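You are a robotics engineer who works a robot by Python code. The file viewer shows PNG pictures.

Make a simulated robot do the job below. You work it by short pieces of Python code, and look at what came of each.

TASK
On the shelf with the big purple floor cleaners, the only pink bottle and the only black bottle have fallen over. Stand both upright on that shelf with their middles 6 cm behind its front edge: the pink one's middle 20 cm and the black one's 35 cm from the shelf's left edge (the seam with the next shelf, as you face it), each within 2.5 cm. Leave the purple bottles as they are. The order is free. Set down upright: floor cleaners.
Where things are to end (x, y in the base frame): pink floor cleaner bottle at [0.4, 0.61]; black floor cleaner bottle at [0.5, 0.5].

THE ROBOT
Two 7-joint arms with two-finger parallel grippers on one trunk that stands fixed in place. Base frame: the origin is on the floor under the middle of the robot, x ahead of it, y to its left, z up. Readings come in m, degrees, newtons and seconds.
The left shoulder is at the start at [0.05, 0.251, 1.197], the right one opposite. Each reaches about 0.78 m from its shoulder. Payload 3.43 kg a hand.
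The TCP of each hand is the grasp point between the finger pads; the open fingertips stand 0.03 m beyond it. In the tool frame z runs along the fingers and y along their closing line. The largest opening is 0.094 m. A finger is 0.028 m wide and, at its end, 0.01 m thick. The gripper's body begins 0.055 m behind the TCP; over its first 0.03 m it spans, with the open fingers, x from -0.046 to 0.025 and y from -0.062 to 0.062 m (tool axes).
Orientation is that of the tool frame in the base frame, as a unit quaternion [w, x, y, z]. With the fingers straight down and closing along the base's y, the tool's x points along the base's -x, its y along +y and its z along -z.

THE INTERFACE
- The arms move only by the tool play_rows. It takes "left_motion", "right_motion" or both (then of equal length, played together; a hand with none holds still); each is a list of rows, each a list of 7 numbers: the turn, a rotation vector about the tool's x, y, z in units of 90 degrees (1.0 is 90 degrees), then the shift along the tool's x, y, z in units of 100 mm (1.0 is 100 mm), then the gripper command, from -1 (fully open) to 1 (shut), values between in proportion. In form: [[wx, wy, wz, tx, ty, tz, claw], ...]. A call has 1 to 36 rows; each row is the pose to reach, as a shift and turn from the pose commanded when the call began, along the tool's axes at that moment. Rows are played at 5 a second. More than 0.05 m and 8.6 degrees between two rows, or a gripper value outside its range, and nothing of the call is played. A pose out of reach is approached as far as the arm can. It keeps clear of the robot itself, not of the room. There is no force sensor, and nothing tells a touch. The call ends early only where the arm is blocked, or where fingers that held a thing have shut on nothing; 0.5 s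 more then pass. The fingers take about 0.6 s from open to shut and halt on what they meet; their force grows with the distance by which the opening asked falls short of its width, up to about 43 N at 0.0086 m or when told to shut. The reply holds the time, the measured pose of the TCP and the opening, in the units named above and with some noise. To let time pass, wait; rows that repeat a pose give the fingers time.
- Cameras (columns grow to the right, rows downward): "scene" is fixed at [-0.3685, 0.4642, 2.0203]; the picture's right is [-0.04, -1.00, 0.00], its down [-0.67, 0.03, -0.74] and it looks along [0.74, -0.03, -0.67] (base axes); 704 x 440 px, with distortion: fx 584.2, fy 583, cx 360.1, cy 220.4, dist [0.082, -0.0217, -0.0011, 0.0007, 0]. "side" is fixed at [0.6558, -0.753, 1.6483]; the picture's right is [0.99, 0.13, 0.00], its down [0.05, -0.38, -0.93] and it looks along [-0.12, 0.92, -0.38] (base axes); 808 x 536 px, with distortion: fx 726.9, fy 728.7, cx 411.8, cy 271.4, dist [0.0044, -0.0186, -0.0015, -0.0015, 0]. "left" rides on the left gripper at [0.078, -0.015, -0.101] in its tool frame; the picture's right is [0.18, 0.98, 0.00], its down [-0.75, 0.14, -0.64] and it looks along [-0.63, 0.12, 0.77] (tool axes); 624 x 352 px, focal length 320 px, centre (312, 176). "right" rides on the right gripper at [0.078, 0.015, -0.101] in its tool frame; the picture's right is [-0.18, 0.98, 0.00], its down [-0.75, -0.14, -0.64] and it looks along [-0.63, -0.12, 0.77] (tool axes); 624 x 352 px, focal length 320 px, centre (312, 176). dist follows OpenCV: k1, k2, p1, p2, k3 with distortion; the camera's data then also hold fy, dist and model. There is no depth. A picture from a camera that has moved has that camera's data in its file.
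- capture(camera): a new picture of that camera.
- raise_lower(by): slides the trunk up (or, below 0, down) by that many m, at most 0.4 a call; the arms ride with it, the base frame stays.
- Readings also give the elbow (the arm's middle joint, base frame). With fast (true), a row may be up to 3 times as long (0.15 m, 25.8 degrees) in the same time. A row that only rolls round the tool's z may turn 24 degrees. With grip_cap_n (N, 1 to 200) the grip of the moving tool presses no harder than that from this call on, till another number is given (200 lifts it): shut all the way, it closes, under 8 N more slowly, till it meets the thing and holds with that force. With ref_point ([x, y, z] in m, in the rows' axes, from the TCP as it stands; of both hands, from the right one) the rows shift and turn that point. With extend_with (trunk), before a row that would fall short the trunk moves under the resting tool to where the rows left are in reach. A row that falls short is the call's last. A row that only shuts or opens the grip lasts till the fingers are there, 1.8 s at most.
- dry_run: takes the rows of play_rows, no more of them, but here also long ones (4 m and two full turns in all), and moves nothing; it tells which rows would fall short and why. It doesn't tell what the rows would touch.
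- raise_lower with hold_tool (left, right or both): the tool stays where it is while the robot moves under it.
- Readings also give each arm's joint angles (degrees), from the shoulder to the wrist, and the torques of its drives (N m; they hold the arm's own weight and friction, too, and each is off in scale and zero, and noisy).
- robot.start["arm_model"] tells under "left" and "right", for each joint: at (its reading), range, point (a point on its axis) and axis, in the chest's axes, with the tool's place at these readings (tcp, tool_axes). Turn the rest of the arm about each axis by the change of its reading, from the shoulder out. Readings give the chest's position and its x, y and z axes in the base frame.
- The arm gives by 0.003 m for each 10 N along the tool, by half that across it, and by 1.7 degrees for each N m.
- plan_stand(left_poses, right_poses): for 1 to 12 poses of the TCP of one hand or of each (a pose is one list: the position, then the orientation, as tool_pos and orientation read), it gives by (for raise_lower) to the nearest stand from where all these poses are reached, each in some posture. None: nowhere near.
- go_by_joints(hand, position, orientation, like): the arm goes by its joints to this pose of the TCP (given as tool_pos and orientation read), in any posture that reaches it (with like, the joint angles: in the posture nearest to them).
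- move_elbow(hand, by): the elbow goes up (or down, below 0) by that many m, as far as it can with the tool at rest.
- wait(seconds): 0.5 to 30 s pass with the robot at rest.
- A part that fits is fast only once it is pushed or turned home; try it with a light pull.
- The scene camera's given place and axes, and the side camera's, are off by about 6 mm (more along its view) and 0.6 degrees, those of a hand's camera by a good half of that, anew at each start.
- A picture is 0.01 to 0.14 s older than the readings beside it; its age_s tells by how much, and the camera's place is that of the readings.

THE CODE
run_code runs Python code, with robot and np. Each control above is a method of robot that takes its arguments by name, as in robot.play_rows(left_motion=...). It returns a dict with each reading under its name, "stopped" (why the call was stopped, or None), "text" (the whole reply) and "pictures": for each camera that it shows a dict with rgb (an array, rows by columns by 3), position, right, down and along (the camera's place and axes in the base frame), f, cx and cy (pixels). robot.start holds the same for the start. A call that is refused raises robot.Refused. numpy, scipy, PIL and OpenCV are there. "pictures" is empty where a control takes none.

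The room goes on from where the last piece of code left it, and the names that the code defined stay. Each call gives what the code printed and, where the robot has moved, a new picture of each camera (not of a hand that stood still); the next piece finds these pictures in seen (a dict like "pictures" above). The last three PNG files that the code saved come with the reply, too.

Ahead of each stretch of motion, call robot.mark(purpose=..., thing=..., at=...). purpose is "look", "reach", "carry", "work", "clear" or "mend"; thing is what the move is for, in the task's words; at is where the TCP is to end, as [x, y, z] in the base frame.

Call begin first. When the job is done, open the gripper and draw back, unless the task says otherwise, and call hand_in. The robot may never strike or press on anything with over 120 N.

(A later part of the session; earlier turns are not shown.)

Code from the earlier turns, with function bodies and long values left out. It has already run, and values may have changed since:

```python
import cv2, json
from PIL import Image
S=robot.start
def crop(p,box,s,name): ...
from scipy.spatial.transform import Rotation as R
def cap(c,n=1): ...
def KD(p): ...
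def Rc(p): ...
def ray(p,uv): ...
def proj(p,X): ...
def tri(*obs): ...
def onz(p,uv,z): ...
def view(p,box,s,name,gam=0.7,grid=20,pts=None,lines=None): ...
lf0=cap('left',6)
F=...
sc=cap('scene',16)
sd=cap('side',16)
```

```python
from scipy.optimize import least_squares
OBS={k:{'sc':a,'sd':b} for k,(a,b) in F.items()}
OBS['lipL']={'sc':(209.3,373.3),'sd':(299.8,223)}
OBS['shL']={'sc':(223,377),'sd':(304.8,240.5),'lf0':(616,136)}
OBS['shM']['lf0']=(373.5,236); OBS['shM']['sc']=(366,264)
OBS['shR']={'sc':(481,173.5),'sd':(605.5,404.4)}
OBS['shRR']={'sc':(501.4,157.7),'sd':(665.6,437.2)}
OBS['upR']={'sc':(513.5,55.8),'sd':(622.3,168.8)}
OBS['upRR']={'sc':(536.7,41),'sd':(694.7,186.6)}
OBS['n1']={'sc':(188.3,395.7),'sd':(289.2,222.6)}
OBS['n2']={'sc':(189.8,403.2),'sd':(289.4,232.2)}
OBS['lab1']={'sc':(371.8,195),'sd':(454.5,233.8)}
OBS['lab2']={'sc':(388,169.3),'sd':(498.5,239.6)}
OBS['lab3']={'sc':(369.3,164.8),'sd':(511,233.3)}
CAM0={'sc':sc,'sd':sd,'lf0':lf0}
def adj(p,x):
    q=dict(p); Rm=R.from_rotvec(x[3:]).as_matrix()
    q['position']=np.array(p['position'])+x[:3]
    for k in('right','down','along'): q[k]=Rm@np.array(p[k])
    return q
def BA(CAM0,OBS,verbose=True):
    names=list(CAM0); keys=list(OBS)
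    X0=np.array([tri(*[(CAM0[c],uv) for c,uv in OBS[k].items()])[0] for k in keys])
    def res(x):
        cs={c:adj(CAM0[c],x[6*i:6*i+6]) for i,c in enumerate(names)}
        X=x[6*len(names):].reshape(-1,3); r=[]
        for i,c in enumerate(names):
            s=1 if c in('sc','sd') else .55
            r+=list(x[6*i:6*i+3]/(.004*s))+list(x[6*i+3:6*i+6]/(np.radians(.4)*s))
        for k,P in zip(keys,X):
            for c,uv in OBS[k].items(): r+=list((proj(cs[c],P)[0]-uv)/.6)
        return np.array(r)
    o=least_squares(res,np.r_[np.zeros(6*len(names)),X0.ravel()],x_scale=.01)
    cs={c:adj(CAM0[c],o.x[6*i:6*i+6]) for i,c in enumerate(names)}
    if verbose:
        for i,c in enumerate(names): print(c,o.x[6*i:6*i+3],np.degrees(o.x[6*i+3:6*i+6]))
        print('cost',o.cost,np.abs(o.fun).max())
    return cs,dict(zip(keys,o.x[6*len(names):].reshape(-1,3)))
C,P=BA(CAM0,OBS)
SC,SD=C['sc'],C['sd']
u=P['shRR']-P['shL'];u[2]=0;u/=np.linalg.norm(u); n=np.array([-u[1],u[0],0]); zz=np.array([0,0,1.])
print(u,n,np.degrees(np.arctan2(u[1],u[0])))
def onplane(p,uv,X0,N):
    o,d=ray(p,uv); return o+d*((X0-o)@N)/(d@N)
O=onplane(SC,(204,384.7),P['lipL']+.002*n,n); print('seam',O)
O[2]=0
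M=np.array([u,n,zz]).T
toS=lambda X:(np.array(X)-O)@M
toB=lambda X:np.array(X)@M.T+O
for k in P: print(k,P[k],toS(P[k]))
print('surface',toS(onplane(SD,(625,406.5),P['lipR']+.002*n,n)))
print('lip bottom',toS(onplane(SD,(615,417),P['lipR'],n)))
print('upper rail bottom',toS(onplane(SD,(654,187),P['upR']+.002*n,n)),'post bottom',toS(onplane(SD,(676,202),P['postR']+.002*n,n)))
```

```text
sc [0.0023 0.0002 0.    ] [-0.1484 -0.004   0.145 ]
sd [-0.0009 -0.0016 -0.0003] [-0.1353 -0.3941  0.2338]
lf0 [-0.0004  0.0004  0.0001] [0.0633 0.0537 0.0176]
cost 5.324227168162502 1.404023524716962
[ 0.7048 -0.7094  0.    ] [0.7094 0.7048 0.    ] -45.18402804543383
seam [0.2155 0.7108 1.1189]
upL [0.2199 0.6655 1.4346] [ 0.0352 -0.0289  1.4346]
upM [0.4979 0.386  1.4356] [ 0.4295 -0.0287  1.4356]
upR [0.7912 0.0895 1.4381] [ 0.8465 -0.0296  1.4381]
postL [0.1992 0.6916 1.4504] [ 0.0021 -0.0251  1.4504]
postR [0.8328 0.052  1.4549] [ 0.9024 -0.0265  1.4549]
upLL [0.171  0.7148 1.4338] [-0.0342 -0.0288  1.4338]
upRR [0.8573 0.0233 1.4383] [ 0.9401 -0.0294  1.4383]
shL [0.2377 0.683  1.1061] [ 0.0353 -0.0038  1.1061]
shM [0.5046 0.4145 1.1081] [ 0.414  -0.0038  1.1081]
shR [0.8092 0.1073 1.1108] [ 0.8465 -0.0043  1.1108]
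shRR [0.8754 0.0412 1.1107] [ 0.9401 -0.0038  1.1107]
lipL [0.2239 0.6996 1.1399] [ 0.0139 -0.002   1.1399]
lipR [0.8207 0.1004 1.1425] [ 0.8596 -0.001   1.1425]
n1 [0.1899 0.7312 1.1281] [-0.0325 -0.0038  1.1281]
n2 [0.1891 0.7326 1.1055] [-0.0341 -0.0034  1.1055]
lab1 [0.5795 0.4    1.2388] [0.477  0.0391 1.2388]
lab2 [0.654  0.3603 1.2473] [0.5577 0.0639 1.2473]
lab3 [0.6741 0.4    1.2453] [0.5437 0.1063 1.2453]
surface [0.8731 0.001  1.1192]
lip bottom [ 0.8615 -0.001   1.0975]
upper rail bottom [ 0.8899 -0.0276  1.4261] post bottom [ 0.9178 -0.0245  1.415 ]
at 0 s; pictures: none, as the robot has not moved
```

```python
th=np.linspace(0,2*np.pi,40,endpoint=False)
def ring(h,a,b,e):
    c,s=np.cos(th),np.sin(th)
    return np.c_[a*np.sign(c)*abs(c)**(2/e),b*np.sign(s)*abs(s)**(2/e),np.full(len(th),h)]
def sdist(p,rings,pts):
    pr=proj(p,np.concatenate(rings)).reshape(len(rings),-1,2)
    pts=np.array(pts,float); best=np.full(len(pts),1e9)
    for A,B in zip(pr[:-1],pr[1:]):
        AB=np.r_[A,B]; H=AB[cv2.convexHull(AB.astype(np.float32),returnPoints=False)[:,0]]
        E=np.roll(H,-1,0)-H; W=pts[:,None]-H[None]
        t=np.clip((W*E).sum(2)/((E*E).sum(1)+1e-12),0,1)
        d=np.linalg.norm(W-t[...,None]*E,axis=2).min(1)
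        cr=E[None,:,0]*W[...,1]-E[None,:,1]*W[...,0]
        ins=(cr>=-1e-6).all(1)|(cr<=1e-6).all(1)
        best=np.minimum(best,np.where(ins,-d,d))
    return best
def lying(x): # s,d,z,yaw,pitch,roll in shelf frame ; bottle x=width,y=thickness,z=axis
    yw,pt,rl=np.radians(x[3:6])
    ax=np.array([np.cos(yw)*np.cos(pt),np.sin(yw)*np.cos(pt),np.sin(pt)])
    w=np.array([-np.sin(yw),np.cos(yw),0]); t=np.cross(ax,w)
    w,t=np.cos(rl)*w+np.sin(rl)*t,-np.sin(rl)*w+np.cos(rl)*t
    return toB(x[:3]),M@np.array([w,t,ax]).T
def pink_rings(q):
    a,b,aw,a2,hs,hn,H,rc,e=q
    return [ring(0,a-.007,b-.007,e),ring(.004,a-.002,b-.002,e),ring(.012,a,b,e),ring(hs-.06,a,b,e),ring(hs-.03,aw,b*(.5+.5*aw/a),e),ring(hs-.008,a2,b,e),ring(hs,a2,b,e),ring(hs+.45*(hn-hs),rc+.68*(a2-rc),rc+.68*(b-rc),2.6),ring(hn,rc*.9,rc*.9,2),ring(hn+.001,rc,rc,2),ring(H,rc,rc,2)]
def place(rings,T): return [r@T[1].T+T[0] for r in rings]
def px(box,s,L): return [((a+.5)/s-.5+box[0],(b+.5)/s-.5+box[1]) for a,b in L]
pk_sc=px((275,130),8,[(563,560),(566,600),(578,635),(620,665),(690,688),(750,698),(790,688),(830,640),(870,585),(915,505),(955,425),(1000,378),(1040,330),(1049,285),(1040,240),(1022,207),(1040,175),(1035,135),(1010,110),(980,103),(950,115),(930,150),(890,160),(835,162),(800,180),(775,235),(755,280),(700,345),(640,425),(590,490)])
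pk_sd=px((435,215),8,[(60,250),(65,195),(90,155),(150,120),(210,104),(300,111),(450,127),(600,146),(700,162),(820,170),(870,185),(915,235),(950,268),(1000,270),(1055,275),(1079,320),(1078,380),(1055,425),(1020,443),(960,435),(915,420),(850,435),(780,455),(720,470),(650,460),(560,444),(400,425),(250,400),(150,380),(85,352),(66,310)])
def fitpink(x):
    rg=place(pink_rings(x[6:]),lying(x[:6]))
    return np.r_[sdist(SC,rg,pk_sc),sdist(SD,rg,pk_sd),(x[-1]-3.5)/1.,x[5]/3]
x0=np.array([.45,.055,1.205,17,5.5,0,.04,.03,.036,.042,.16,.19,.215,.017,3.5])
o=least_squares(fitpink,x0,x_scale=[.01]*3+[3]*3+[.01]*8+[1],diff_step=None,loss='soft_l1')
print(o.x,o.cost,np.abs(o.fun).max()); xp=o.x
def closed(rg): return [np.r_[r,r[:1]] for r in rg]
rg=place(pink_rings(xp[6:]),lying(xp[:6]))
view(SC,(275,130,440,245),8,'a.png',gam=0.5,grid=10,lines=closed(rg))
view(SD,(435,215,620,340),8,'b.png',gam=0.5,grid=10,lines=closed(rg))
for nm,p,uv,z in [('blk bottom ctr sc',SC,(380,220),1.147),('blk bottom ctr sd',SD,(457,284),1.147),('blk cap',SC,(326,183),1.15),('purple st front-left',SC,(297,230),1.122),('purple st front right',SC,(324,214),1.122),('purple st back left',SC,(281,215),1.122),('fallen purple FL',SC,(403,213),1.122),('fallen purple FR',SD,(517,329),1.122),('fallen purple BR',SD,(590,306),1.125),('st2',SD,(565,248),1.12)]:
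    print(nm,toS(onz(p,uv,z)))
```

```text
[ 0.4513  0.0546  1.2101 16.2766  5.8001 -1.3061  0.0355  0.0269  0.0328
  0.04    0.1593  0.1853  0.2141  0.016   3.3995] 5.004725834505633 1.4101704356403035
blk bottom ctr sc [0.5077 0.0402 1.147 ]
blk bottom ctr sd [0.4811 0.0448 1.147 ]
blk cap [0.5163 0.2204 1.15  ]
purple st front-left [0.3759 0.1724 1.122 ]
purple st front right [0.4557 0.1671 1.122 ]
purple st back left [0.3853 0.2372 1.122 ]
fallen purple FL [0.5838 0.0352 1.122 ]
fallen purple FR [0.6313 0.0426 1.122 ]
fallen purple BR [0.6486 0.1987 1.125 ]
st2 [0.4259 0.3875 1.12  ]
at 0 s; pictures: a.png, b.png
```

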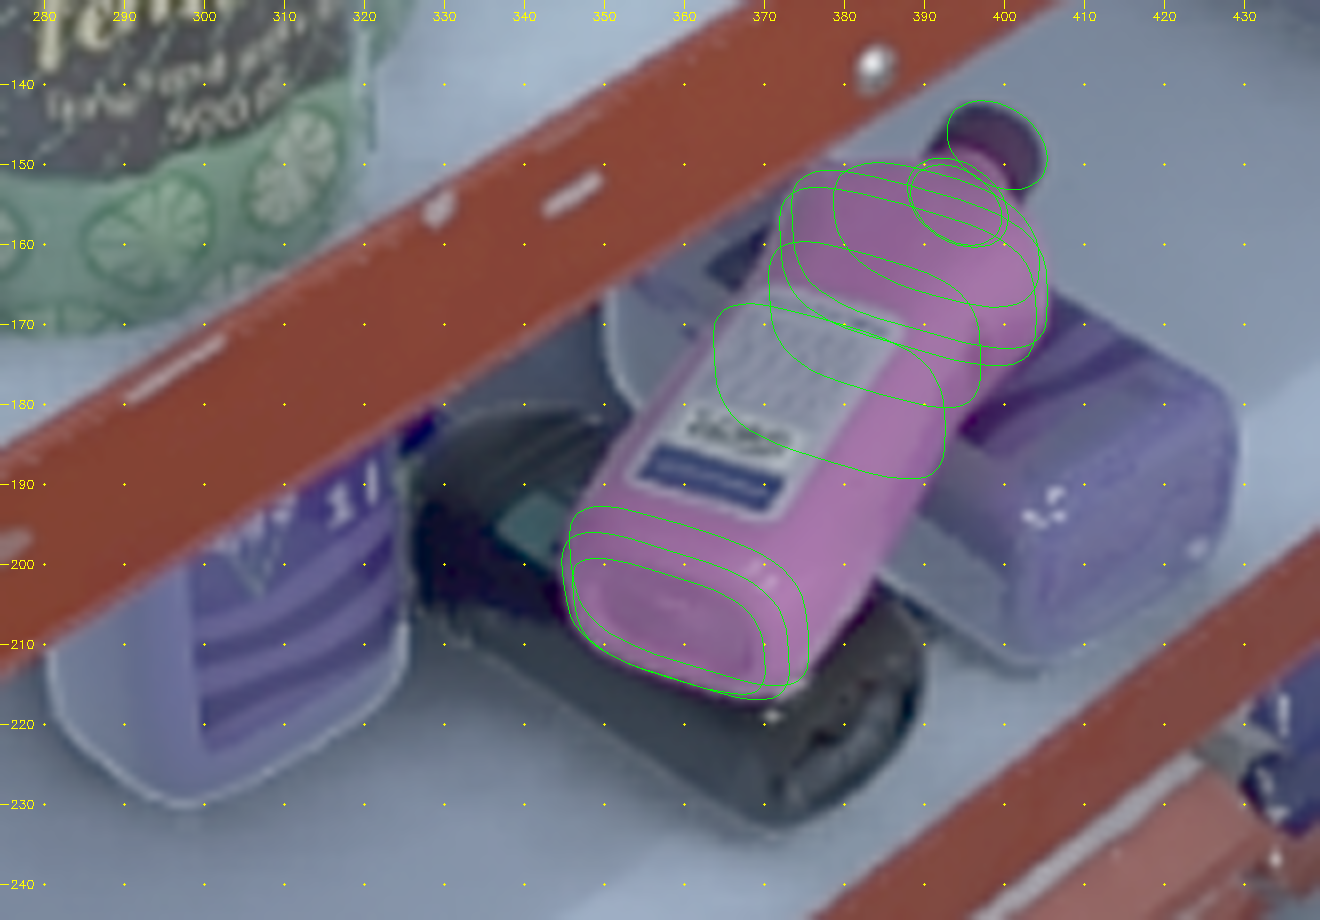

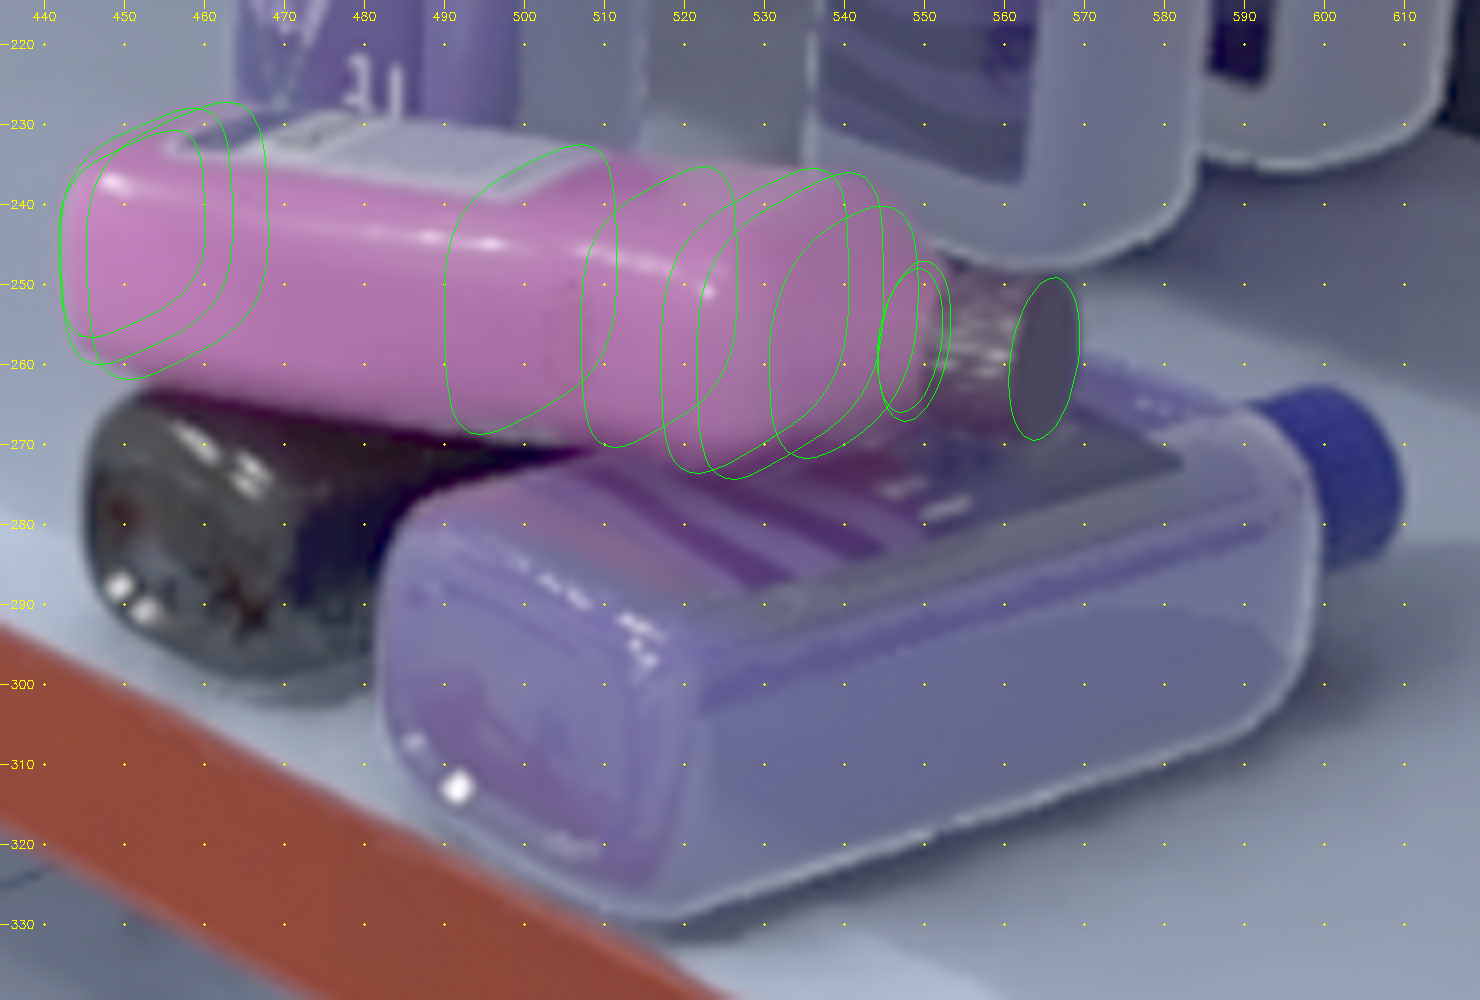

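```python
ZS=1.119
def box_rings(q):
    a,b,hs,hn,H,rc,e=q
    return [ring(0,a-.007,b-.007,e),ring(.004,a-.002,b-.002,e),ring(.012,a,b,e),ring(hs/2,a,b,e),ring(hs,a,b,e),ring(hs+.55*(hn-hs),rc+.72*(a-rc),rc+.72*(b-rc),2.8),ring(hn,rc*.9,rc*.9,2),ring(hn+.001,rc,rc,2),ring(H,rc,rc,2)]
bk_sc=px((275,130),8,[(415,490),(440,440),(490,412),(560,408),(620,422),(415,570),(440,620),(500,665),(600,735),(700,800),(750,823),(790,824),(850,795),(900,745),(922,700),(922,650),(895,600)])
bk_sd=px((435,215),8,[(145,392),(110,410),(88,460),(84,520),(95,580),(130,625),(200,665),(260,692),(310,697),(365,690)])
def fitblk(x):
    rg=place(box_rings(x[6:]),lying(x[:6]))
    return np.r_[sdist(SC,rg,bk_sc),sdist(SD,rg,bk_sd),(x[-1]-3.5)/1.,x[5]/1,x[4]/.5,(x[2]-x[7]-ZS)/.002,(x[10]-x[9]-.025)/.003,(x[11]-.016)/.002,(x[9]-x[8]-.03)/.01]
o=least_squares(fitblk,np.array([.5,.04,1.15,87,0,0,.038,.03,.14,.17,.2,.016,3.5]),x_scale=[.01]*3+[3]*3+[.01]*6+[1],loss='soft_l1'); xb=o.x; print(xb,o.cost,np.abs(o.fun).max())
pu_sc=px((275,130),8,[(880,568),(950,625),(1010,660),(1050,660),(1130,625),(1200,580),(1230,530),(1239,450),(1225,395),(1150,340),(1070,297),(605,300),(607,360),(630,405)])
pu_sd=px((435,215),8,[(430,495),(390,540),(378,620),(380,720),(410,780),(500,860),(600,910),(680,918),(800,880),(1000,815),(1200,750),(1280,705),(1312,630),(1320,575),(1385,550),(1404,490),(1380,420),(1320,386),(1250,402),(1170,375),(1100,357),(520,470)])
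def fitpu(x):
    rg=place(box_rings(x[6:]),lying(x[:6]))
    return np.r_[sdist(SC,rg,pu_sc),sdist(SD,rg,pu_sd),(x[-1]-4.5)/1.,x[5]/1,x[4]/.5,(x[2]-x[7]-ZS)/.004,(x[10]-x[9]-.025)/.005,(x[9]-x[8]-.03)/.01]
o=least_squares(fitpu,np.array([.61,.035,1.155,85,0,0,.045,.036,.16,.19,.22,.019,4.5]),x_scale=[.01]*3+[3]*3+[.01]*6+[1],loss='soft_l1'); xu=o.x; print(xu,o.cost,np.abs(o.fun).max())
rg=place(box_rings(xb[6:]),lying(xb[:6]))+place(box_rings(xu[6:]),lying(xu[:6]))
view(SC,(275,130,440,245),8,'a.png',gam=0.5,grid=10,lines=closed(rg))
view(SD,(435,215,620,340),8,'b.png',gam=0.5,grid=10,lines=closed(rg))
view(SD,(40,0,330,536),3,'c.png',gam=0.6,grid=20)
```

```text
code6:5: RuntimeWarning: divide by zero encountered in power
  return np.c_[a*np.sign(c)*abs(c)**(2/e),b*np.sign(s)*abs(s)**(2/e),np.full(len(th),h)]
code6:5: RuntimeWarning: invalid value encountered in multiply
  return np.c_[a*np.sign(c)*abs(c)**(2/e),b*np.sign(s)*abs(s)**(2/e),np.full(len(th),h)]
[ 0.4976  0.0297  1.1567 87.8928 -0.0004  0.1499  0.0373  0.0299  0.1314
  0.1625  0.1877  0.0112  3.1618] 9.782221459791112 3.913582978175678
[ 0.6101  0.0175  1.1643 85.6741 -0.0952  0.3063  0.047   0.0354  0.1688
  0.2003  0.2306  0.0202  4.2115] 4.95296970887831 2.4765399248471986
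at 0 s; pictures: a.png, b.png, c.png
```

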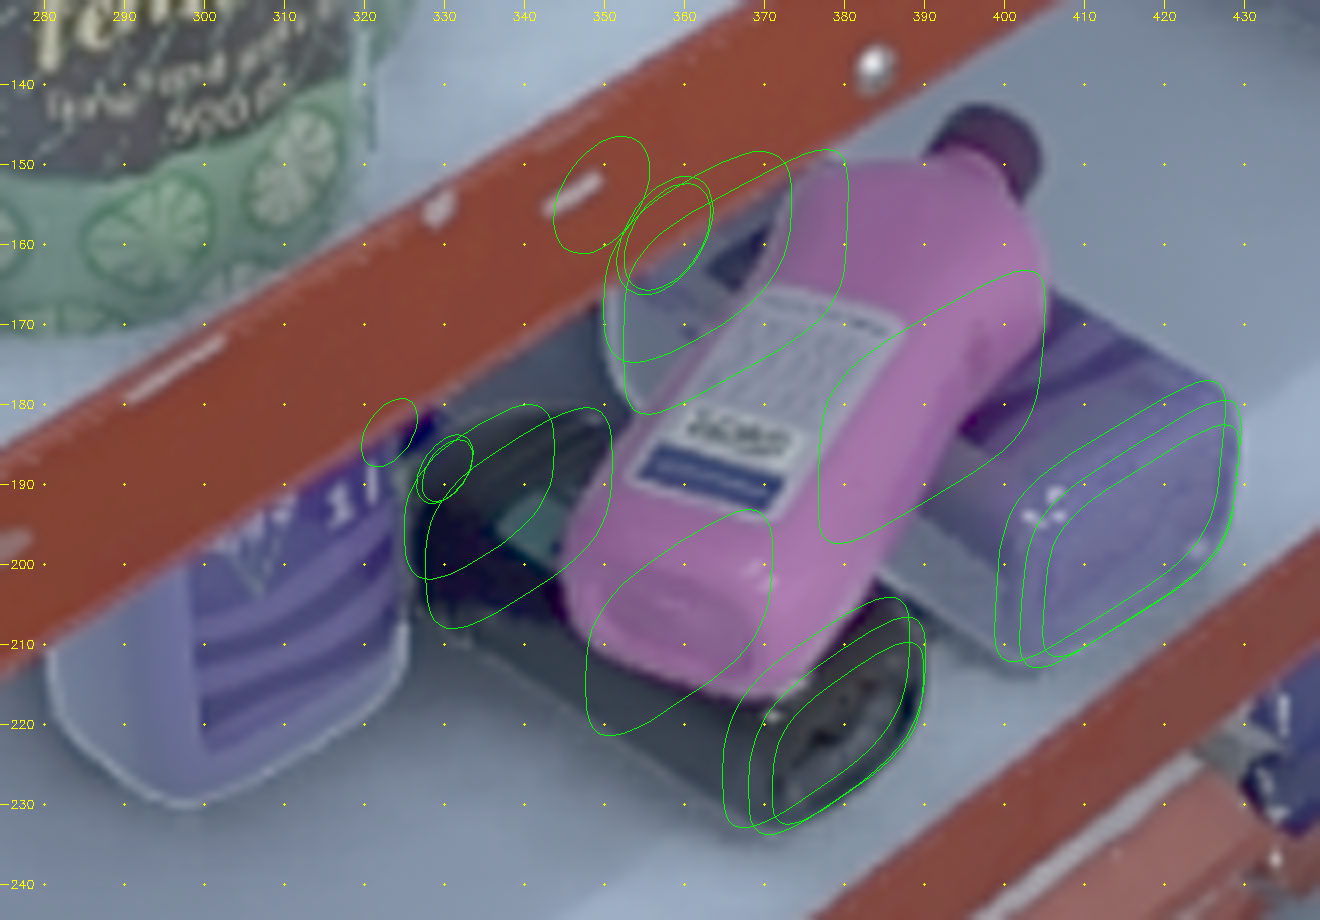

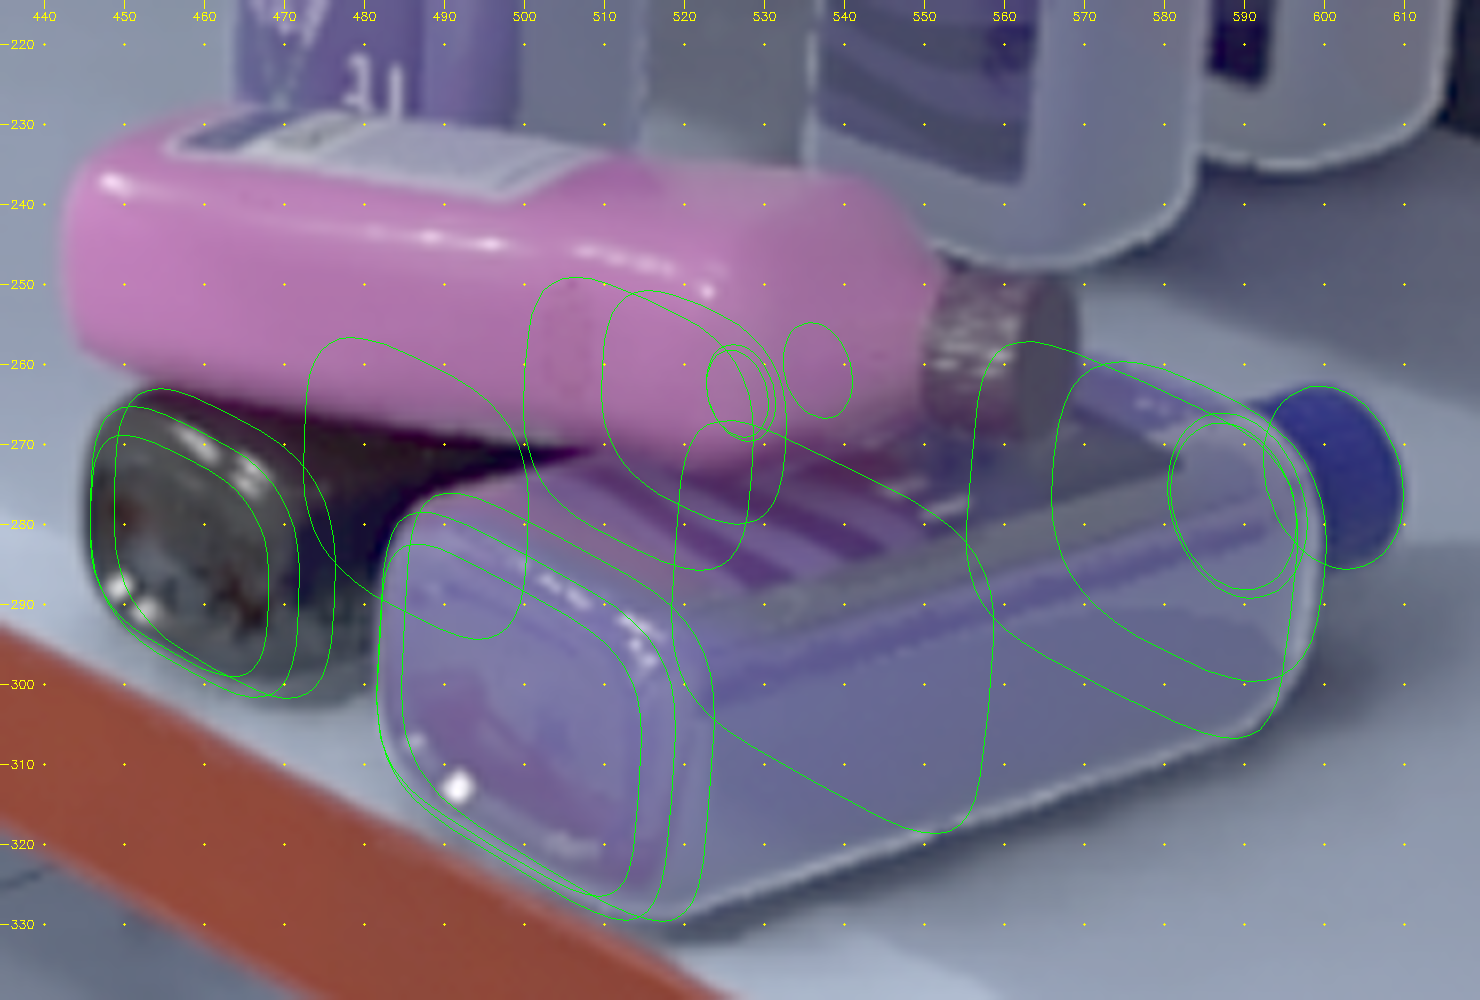

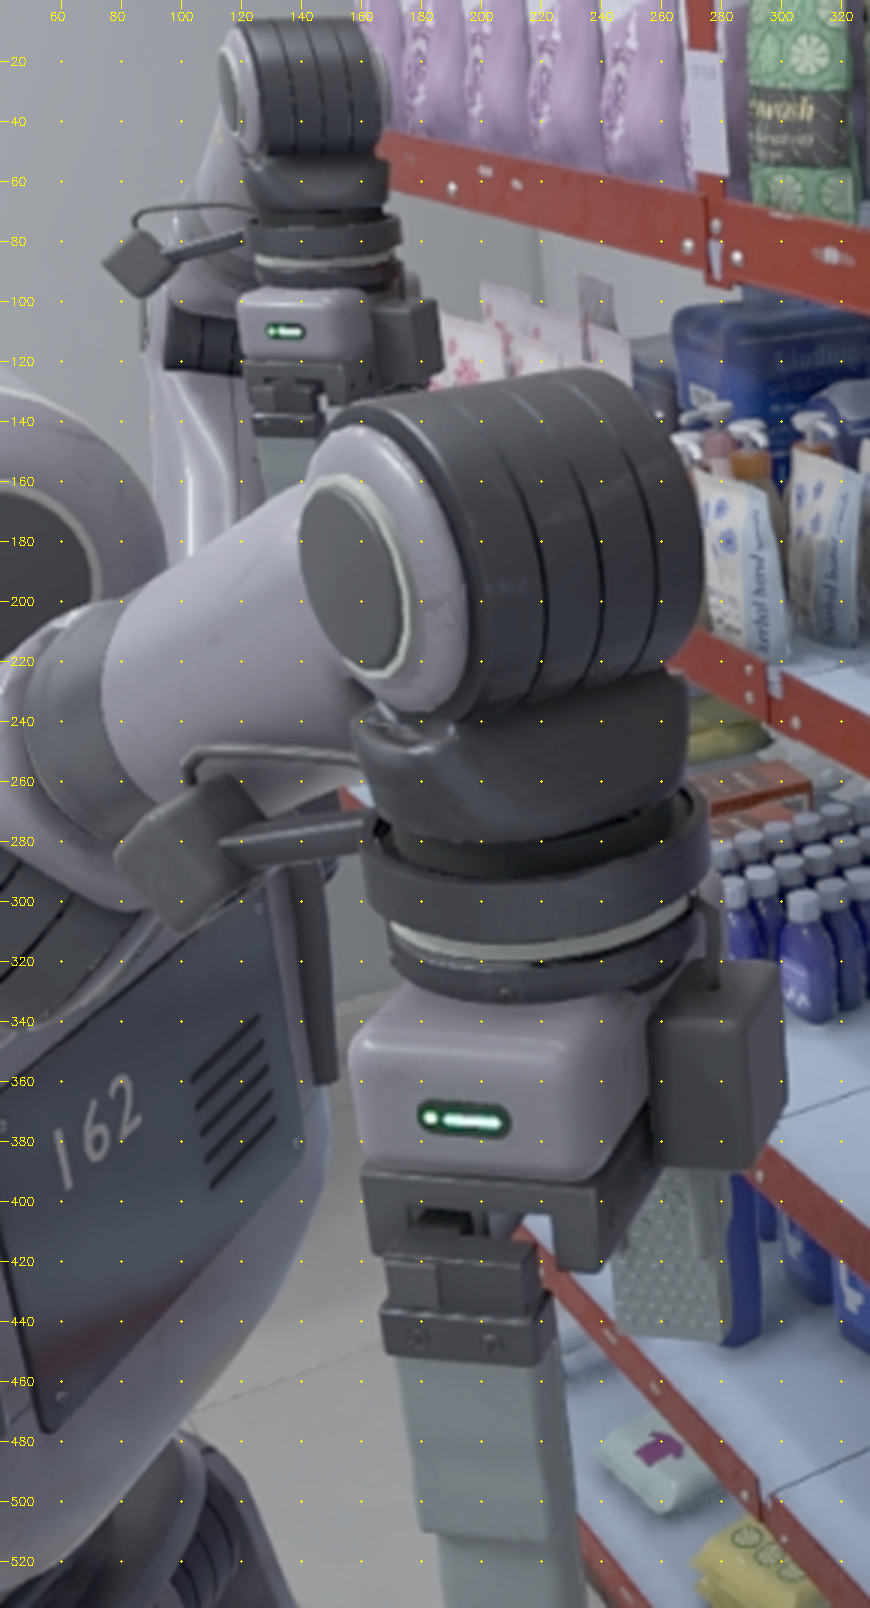

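```python
# seam line: s from scene (nearly height-independent) and side
for z in(1.119,1.124,1.128,1.132):
    print(z,[toS(onz(SC,uv,z))[:2] for uv in[(150,329),(180,358),(202,380.5)]],[toS(onz(SD,uv,z))[:2] for uv in[(310,224),(340,217.5),(358,213.7)]])
AM=S['arm_model']
def fk(q,hand='left',chest=None):
    m=AM[hand]; chest=np.array(S['chest position']) if chest is None else np.array(chest)
    Rm=np.eye(3);t=np.zeros(3);pts=[];axs=[]
    for i in range(7):
        a=np.array(m['axis'][i]);a=a/np.linalg.norm(a);p=np.array(m['point'][i])
        pts.append(Rm@p+t+chest);axs.append(Rm@a)
        an=np.radians(q[i]-m['at'][i]);Kx=np.array([[0,-a[2],a[1]],[a[2],0,-a[0]],[-a[1],a[0],0]])
        Ri=np.eye(3)+np.sin(an)*Kx+(1-np.cos(an))*Kx@Kx
        t=t+Rm@(p-Ri@p);Rm=Rm@Ri
    return Rm@np.array(m['tcp'])+t+chest,Rm@np.array(m['tool_axes']).T,np.array(pts),np.array(axs)
q0=np.array(S['left_joint angles'])
for q4 in(2,5,10,15,20,25,30,40):
    q=q0.copy();q[3]=q4;_,_,pts,_=fk(q);print(q4,np.linalg.norm(pts[5]-pts[1]))
print('shoulder',toS(pts[1]))
def Q2R(q): return R.from_quat([q[1],q[2],q[3],q[0]]).as_matrix()
def R2Q(Rm): x=R.from_matrix(Rm).as_quat(); return [float(x[3]),float(x[0]),float(x[1]),float(x[2])]
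def boxl(x0,x1,y0,y1,z0,z1):
    L=[]
    for z in(z0,z1): L.append(np.array([[x0,y0,z],[x1,y0,z],[x1,y1,z],[x0,y1,z],[x0,y0,z]]))
    for x in(x0,x1):
        for y in(y0,y1): L.append(np.array([[x,y,z0],[x,y,z1]]))
    return L
def hand_boxes(w,sg=-1):
    B=[(-.025,.025,-.052,.052,-.095,-.062),(-.046,-.025,-.02,.02,-.108,-.066),(.07,.103,sg*.015-.016,sg*.015+.018*1,-.127,-.093),(.03,.08,sg*.012-.008,sg*.012+.008,-.135,-.108)]
    for s in(1,-1):
        for (x,t,z0,z1) in[(.014,.010,0.008,.03),(.014,.015,-.036,.008),(.016,.015,-.062,-.036)]:
            y=sorted([s*w/2,s*(w/2+t)]);B.append((-x,x,y[0],y[1],z0,z1))
    return B
pr=np.array(S['right_tool_pos']);Rr=Q2R(S['right_orientation'])
L=[l@Rr.T+pr for b in hand_boxes(.094,1) for l in boxl(*b)]
L+=closed([ring(z,r,r,2)@Rr.T+pr for z,r in[(-.1,.032),(-.127,.035),(-.15,.033)]])
_,_,pts,axs=fk(S['right_joint angles'],'right')
def cyl(c,a,r,hs):
    b=np.cross(a,[.3,.2,.9]);b/=np.linalg.norm(b);Rm=np.array([b,np.cross(a,b),a]).T
    return [ring(h,r,r,2)@Rm.T+c for h in hs]
L+=closed(cyl(pts[5],axs[5],.03,[-.033,.033]))
view(SD,(40,100,330,536),3,'c.png',gam=0.6,grid=20,lines=L)
pl=np.array(S['left_tool_pos']);Rl=Q2R(S['left_orientation'])
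L=[l@Rl.T+pl for b in hand_boxes(.094,-1) for l in boxl(*b)]
_,_,pts,axs=fk(q0)
L+=closed(cyl(pts[5],axs[5],.03,[-.033,.033])+cyl(pts[5],axs[4],.033,[.05,.1,.15,.2]))
view(SC,(330,160,620,440),4,'a.png',gam=0.6,grid=20,lines=L)
view(SD,(60,0,220,170),6,'b.png',gam=0.6,grid=20,lines=L)
```

```text
1.119 [array([0.0029, 0.1737]), array([0.0035, 0.0772]), array([0.0026, 0.0094])] [array([-0.0215,  0.0424]), array([-0.0212,  0.1215]), array([-0.0203,  0.1707])]
1.124 [array([0.0016, 0.1695]), array([0.0021, 0.0735]), array([0.0012, 0.0061])] [array([-0.0085,  0.0352]), array([-0.0082,  0.1135]), array([-0.0074,  0.1622])]
1.128 [array([0.0005, 0.1661]), array([0.0011, 0.0706]), array([0.0002, 0.0035])] [array([0.0018, 0.0294]), array([0.0021, 0.1072]), array([0.003 , 0.1555])]
1.132 [array([-0.0006,  0.1628]), array([0.    , 0.0676]), array([-0.0009,  0.0008])] [array([0.0122, 0.0236]), array([0.0125, 0.1008]), array([0.0133, 0.1488])]
2 0.5862772066138792
5 0.5868554244177072
10 0.5869255065905857
15 0.5858786398035445
20 0.5837168184245026
25 0.5804441609386445
30 0.5760669021798211
40 0.5640340274209336
shoulder [ 0.2087 -0.4413  1.1969]
at 0 s; pictures: c.png, a.png, b.png
```

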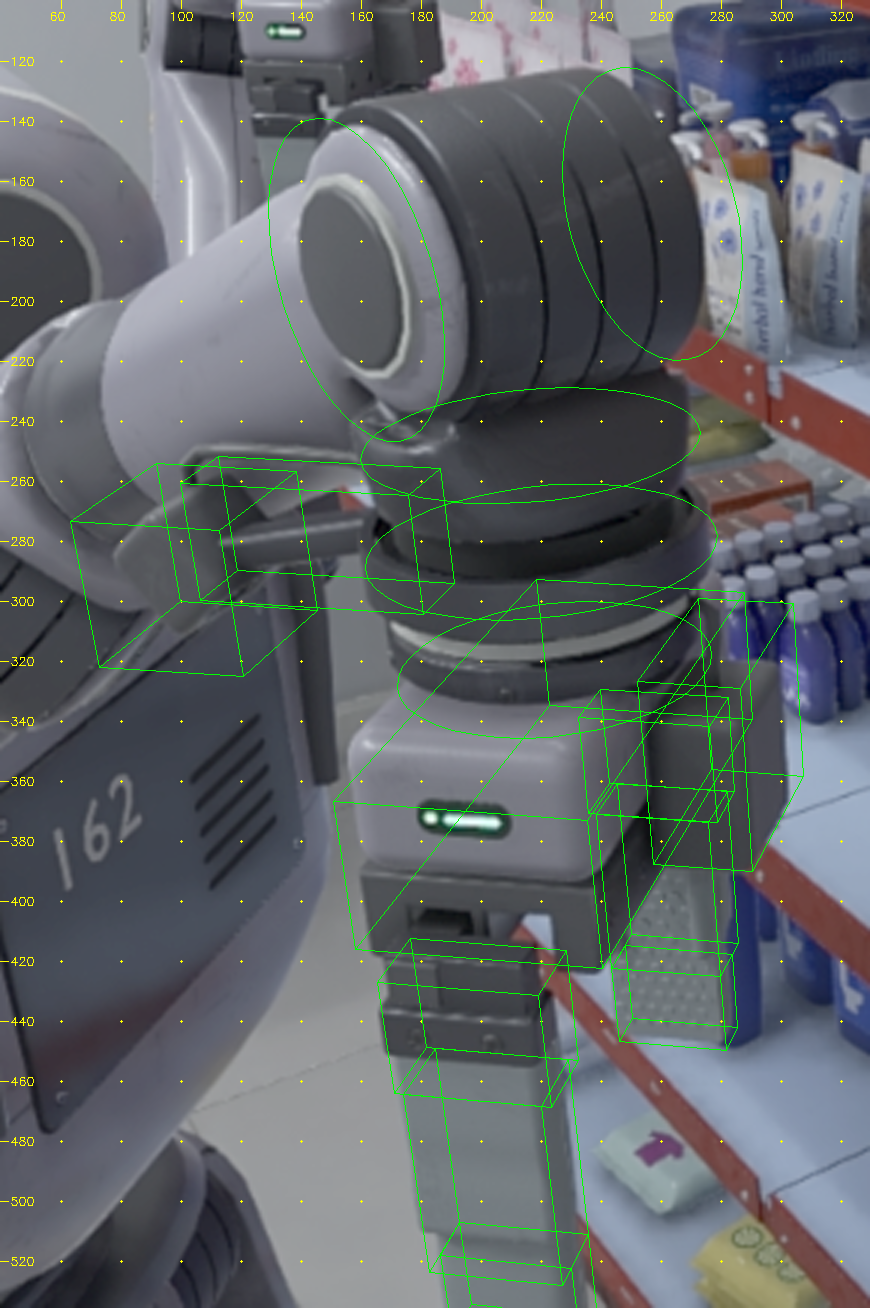

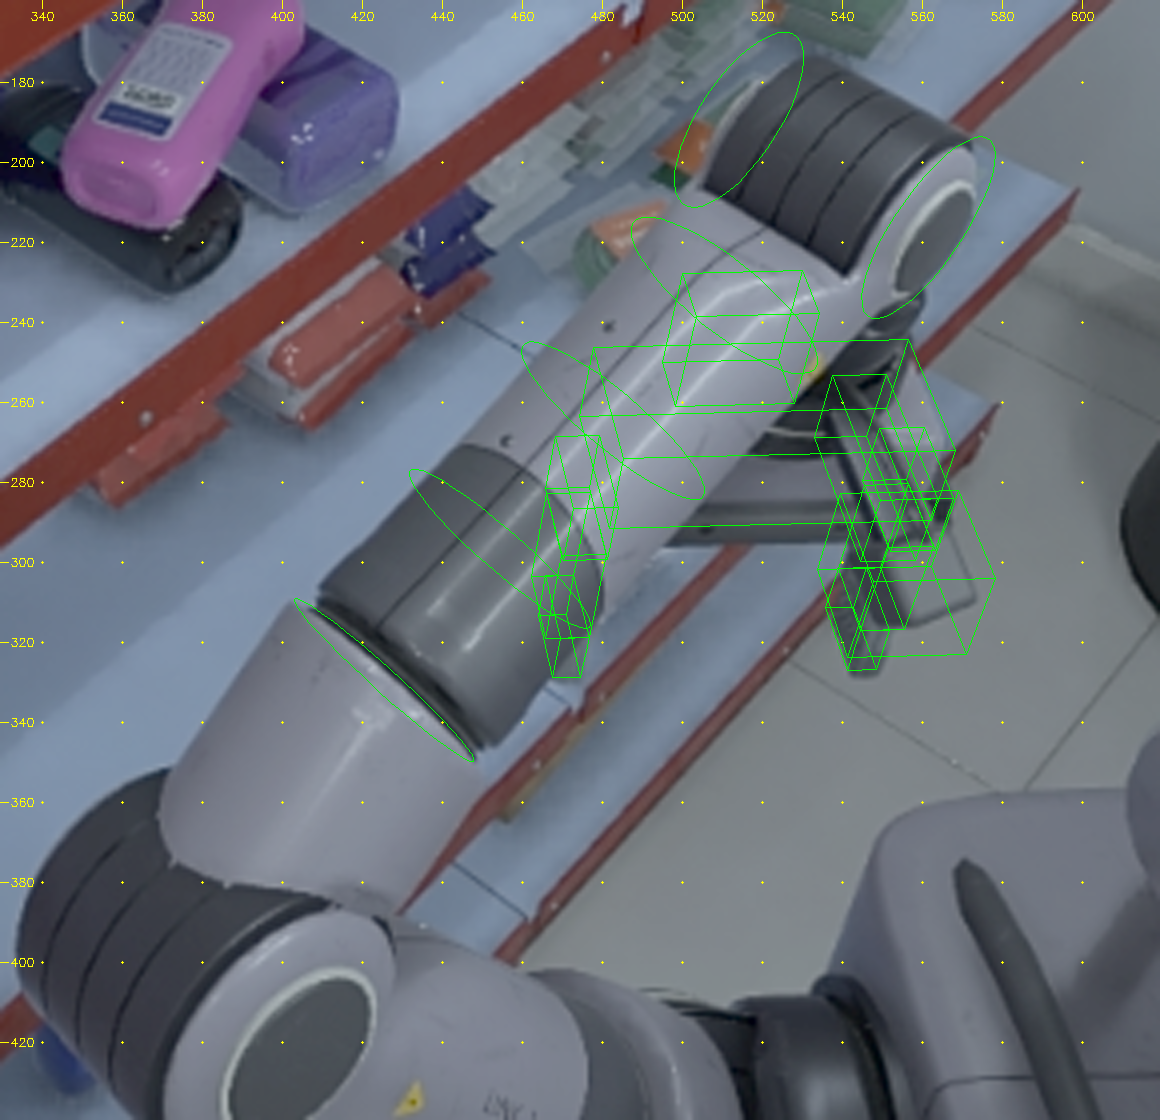

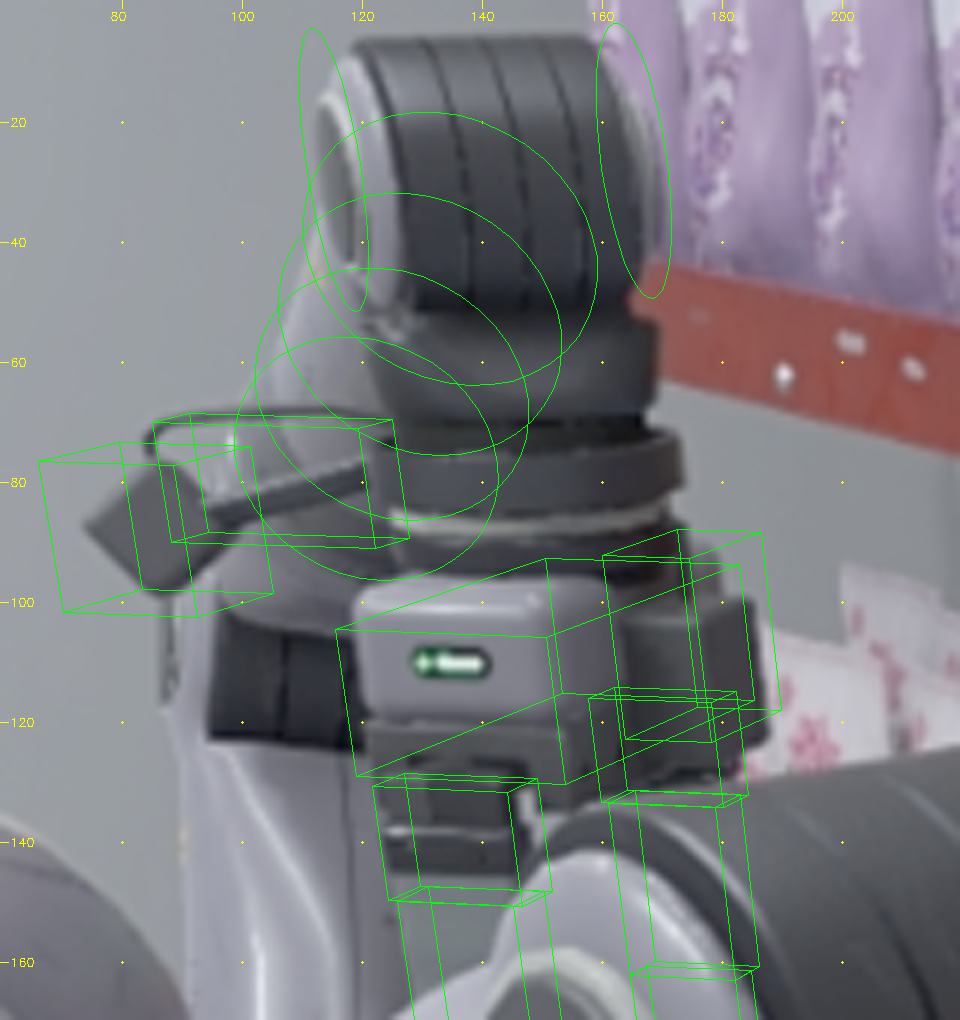

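```python
from scipy.spatial import cKDTree
ZS=1.1275
def hand_boxes(w,sg=-1):
    B={'body':(-.025,.025,-.052,.052,-.095,-.058),'box':(-.046,-.025,-.02,.02,-.102,-.06),'cam':(.07,.10,sg*.015-.015,sg*.015+.015,-.125,-.093),'stalk':(.03,.08,sg*.012-.008,sg*.012+.008,-.135,-.108)}
    for s in(1,-1):
        for j,(x,t,z0,z1) in enumerate([(.014,.010,0.004,.03),(.014,.015,-.04,.004),(.016,.015,-.06,-.04)]):
            y=sorted([s*w/2,s*(w/2+t)]);B['f%+d_%d'%(s,j)]=(-x,x,y[0],y[1],z0,z1)
    return B
def boxpts(b,st=.005):
    g=[np.linspace(b[2*i],b[2*i+1],max(2,int(np.ceil((b[2*i+1]-b[2*i])/st))+1)) for i in range(3)]
    G=np.stack(np.meshgrid(*g,indexing='ij'),-1); m=np.ones(G.shape[:3],bool); m[1:-1,1:-1,1:-1]=False
    return G[m]
_hc={}
def hand_pts(w):
    k=round(w,3)
    if k not in _hc:
        Ps=[];Ls=[]
        for nm,b in hand_boxes(w).items():
            p=boxpts(b,.005 if nm[0]=='f' else .008);Ps.append(p);Ls+=[nm]*len(p)
        for z in np.arange(-.165,-.09,.01):
            p=ring(z,.035,.035,2)[::2];Ps.append(p);Ls+=['flange']*len(p)
        v=np.random.RandomState(0).randn(200,3);v/=np.linalg.norm(v,axis=1)[:,None]
        Ps.append(v*.039+[0,0,-.19]);Ls+=['wrist']*200
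        _hc[k]=(np.concatenate(Ps),np.array(Ls))
    return _hc[k]
class Bot:
    def __init__(s,rings,T):
        s.rings=rings;s.T=T;Ps=[]
        for A,B in zip(rings[:-1],rings[1:]):
            k=max(1,int(np.linalg.norm(A-B,axis=1).max()/.003))
            for t in np.arange(k)/k:
                r=A+(B-A)*t;Ps+=[r+(np.roll(r,1,0)-r)*f for f in(0,.25,.5,.75)]
        for r in(rings[0],rings[-1]):
            for f in np.linspace(.1,1,10): Ps.append(r*[f,f,1])
        s.P=np.concatenate(Ps);s.tree=cKDTree(s.P)
        s.h=np.array([r[0,2] for r in rings]);s.a=np.array([r[:,0].max() for r in rings]);s.b=np.array([r[:,1].max() for r in rings])
        s.sub=s.P[::13]
    def sdf(s,X):
        Y=(X-s.T[0])@s.T[1];d=s.tree.query(Y,distance_upper_bound=.08)[0];d=np.minimum(d,.08)
        a=np.interp(Y[:,2],s.h,s.a);b=np.interp(Y[:,2],s.h,s.b)
        ins=(Y[:,2]>0)&(Y[:,2]<s.h[-1])&(abs(Y[:,0]/a)**3.4+abs(Y[:,1]/b)**3.4<1)
        return np.where(ins,-d,d)
class Box:
    def __init__(s,*b): s.lo=np.array(b[::2]);s.hi=np.array(b[1::2])
    def sdf(s,X):
        Y=toS(X);q=np.maximum(s.lo-Y,Y-s.hi);return np.linalg.norm(np.maximum(q,0),axis=1)+np.minimum(q.max(1),0)
pink=Bot(pink_rings(xp[6:]),lying(xp[:6]))
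xb[10]=.2;xb[11]=.016
black=Bot(box_rings(xb[6:]),lying(xb[:6])); purp=Bot(box_rings(xu[6:]),lying(xu[:6]))
# standing purple
st_sc=px((275,130),8,[(46,670),(60,725),(120,775),(180,808),(230,798),(300,760),(380,705),(408,660),(405,560),(397,460)])
st_sd=[(464,220),(464.5,190),(515,225),(517,185),(480.5,150),(503,155)]
def standing(x): return toB([x[0],x[1],ZS]),M@R.from_euler('z',x[2],degrees=True).as_matrix()
o=least_squares(lambda x:np.r_[sdist(SC,place(box_rings(xu[6:]),standing(x)),st_sc),sdist(SD,place(box_rings(xu[6:]),standing(x)),st_sd)],[.415,.2,0],x_scale=[.01,.01,5]);print(o.x,o.cost);xs=o.x
stand=Bot(box_rings(xu[6:]),standing(xs))
ENV={'deck':Box(-1,2,0,.5,1.097,ZS),'lip':Box(-1,2,-.004,.001,1.095,1.142),'upper':Box(-1,2,-.03,.5,1.423,2.2),'postL':Box(-.025,.025,-.03,0,1.41,2),'leftgoods':Box(-1,0,.0,.5,ZS,1.33),'lower':Box(-1,2,-.01,.5,0,1.0),'purp':purp,'stand':stand}
def clear(X,L,env):
    out={}
    for k,e in env.items():
        d=e.sdf(X);i=d.argmin();out[k]=(round(float(d[i]),4),str(L[i]) if L is not None else '')
    return out
def hclear(p,Rm,w,env):
    Ps,L=hand_pts(w);return clear(Ps@Rm.T+p,L,env)
def grasp(T,h,gam,phi,back):
    # bottle frame x=width,y=thickness(up when lying),z=axis. tool z = -y rotated toward +x by gam, toward +z by phi
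    g,f=np.radians([gam,phi]);z=np.array([np.sin(g)*np.cos(f),-np.cos(g)*np.cos(f),np.sin(f)])
    x=np.array([0,0,1.])-z*z[2];x/=np.linalg.norm(x);G=np.array([x,np.cross(z,x),z]).T
    pg=np.array([0,0,h])-back*z
    return T[0]+T[1]@pg,T[1]@G
SH=np.array([.0496,.2517,1.1969])
def wd(p,Rm,dz=0): return np.linalg.norm(p-.19*Rm[:,2]-SH-[0,0,dz])
env=dict(ENV,black=black,pink=pink)
for gam in(15,25,35,45,55,70,90):
  for phi in (0,10):
    best=None
    for h in np.arange(.07,.11,.0025):
        p,Rm=grasp(pink.T,h,gam,phi,.012);c=hclear(p,Rm,.094 if gam<60 else .08,env)
        sc_=min(c['black'][0],c['purp'][0])
        if best is None or sc_>best[0]: best=(sc_,h,round(wd(p,Rm),3),{k:v for k,v in c.items() if v[0]<.05})
    print(gam,phi,best)
```

```text
[ 0.408   0.1844 -6.0171] 2.8597626561178684
15 0 (0.0079, np.float64(0.08000000000000002), np.float64(0.602), {'upper': (-0.0293, 'wrist'), 'purp': (0.0079, 'f+1_0'), 'black': (0.0085, 'f+1_0'), 'pink': (0.0103, 'f-1_0')})
15 10 (0.0071, np.float64(0.07750000000000001), np.float64(0.574), {'lip': (0.0486, 'f+1_0'), 'upper': (-0.0225, 'wrist'), 'purp': (0.0085, 'f+1_0'), 'black': (0.0071, 'f+1_0'), 'pink': (0.0103, 'f-1_0')})
25 0 (0.0031, np.float64(0.08500000000000002), np.float64(0.584), {'lip': (0.0478, 'f+1_0'), 'upper': (-0.0186, 'wrist'), 'purp': (0.0031, 'f+1_0'), 'black': (0.0043, 'f+1_0'), 'pink': (0.0098, 'f+1_0')})
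25 10 (0.0029, np.float64(0.08250000000000002), np.float64(0.555), {'deck': (0.0487, 'f+1_0'), 'lip': (0.0472, 'f+1_0'), 'upper': (-0.0121, 'wrist'), 'purp': (0.0029, 'f+1_0'), 'black': (0.0037, 'f+1_0'), 'pink': (0.0098, 'f+1_0')})
35 0 (0.002, np.float64(0.08750000000000002), np.float64(0.565), {'deck': (0.0437, 'f+1_0'), 'lip': (0.0491, 'f+1_0'), 'upper': (0.0003, 'wrist'), 'purp': (0.002, 'f+1_0'), 'black': (0.002, 'f+1_0'), 'pink': (0.0101, 'f+1_0')})
35 10 (0.0013, np.float64(0.08500000000000002), np.float64(0.535), {'deck': (0.042, 'f+1_0'), 'lip': (0.0492, 'f+1_0'), 'upper': (0.008, 'wrist'), 'purp': (0.0022, 'f+1_0'), 'black': (0.0013, 'f+1_0'), 'pink': (0.0101, 'f+1_0')})
45 0 (-0.0022, np.float64(0.08750000000000002), np.float64(0.545), {'deck': (0.0379, 'f+1_0'), 'lip': (0.0471, 'f+1_1'), 'upper': (0.0266, 'wrist'), 'purp': (0.0007, 'f+1_1'), 'black': (-0.0022, 'f+1_0'), 'pink': (0.0109, 'f+1_0')})
45 10 (-0.0013, np.float64(0.08750000000000002), np.float64(0.517), {'deck': (0.0367, 'f+1_0'), 'lip': (0.0463, 'f+1_1'), 'upper': (0.0354, 'wrist'), 'purp': (0.0009, 'f+1_1'), 'black': (-0.0013, 'f+1_0'), 'pink': (0.011, 'f-1_0')})
55 0 (-0.0043, np.float64(0.09000000000000002), np.float64(0.531), {'deck': (0.034, 'f+1_0'), 'lip': (0.0454, 'f+1_1'), 'purp': (-0.0043, 'f+1_1'), 'black': (-0.0032, 'f+1_0'), 'pink': (0.0125, 'f-1_0')})
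55 10 (-0.0018, np.float64(0.09000000000000002), np.float64(0.502), {'deck': (0.0331, 'f+1_0'), 'lip': (0.0446, 'f+1_1'), 'purp': (-0.0018, 'f+1_1'), 'black': (-0.0014, 'f+1_0'), 'pink': (0.0124, 'f+1_1')})
70 0 (-0.0068, np.float64(0.09250000000000003), np.float64(0.516), {'deck': (0.0377, 'f+1_0'), 'lip': (0.0447, 'f+1_1'), 'purp': (-0.0068, 'f+1_1'), 'black': (-0.0048, 'f+1_0'), 'pink': (0.0088, 'f+1_1')})
70 10 (-0.0025, np.float64(0.09250000000000003), np.float64(0.485), {'deck': (0.0373, 'f+1_0'), 'lip': (0.0429, 'f+1_2'), 'purp': (-0.0012, 'f+1_1'), 'black': (-0.0025, 'f+1_0'), 'pink': (0.0088, 'f-1_0')})
90 0 (-0.0109, np.float64(0.09250000000000003), np.float64(0.508), {'deck': (0.036, 'f+1_1'), 'lip': (0.0236, 'f+1_2'), 'purp': (-0.0109, 'f+1_2'), 'black': (-0.01, 'f+1_0'), 'pink': (0.0131, 'f-1_0')})
90 10 (-0.0052, np.float64(0.09500000000000003), np.float64(0.48), {'deck': (0.0361, 'f+1_1'), 'lip': (0.0228, 'f+1_2'), 'purp': (-0.0051, 'f+1_2'), 'black': (-0.0052, 'f+1_0'), 'pink': (0.0131, 'f+1_0')})
at 0 s; pictures: none, as the robot has not moved
```

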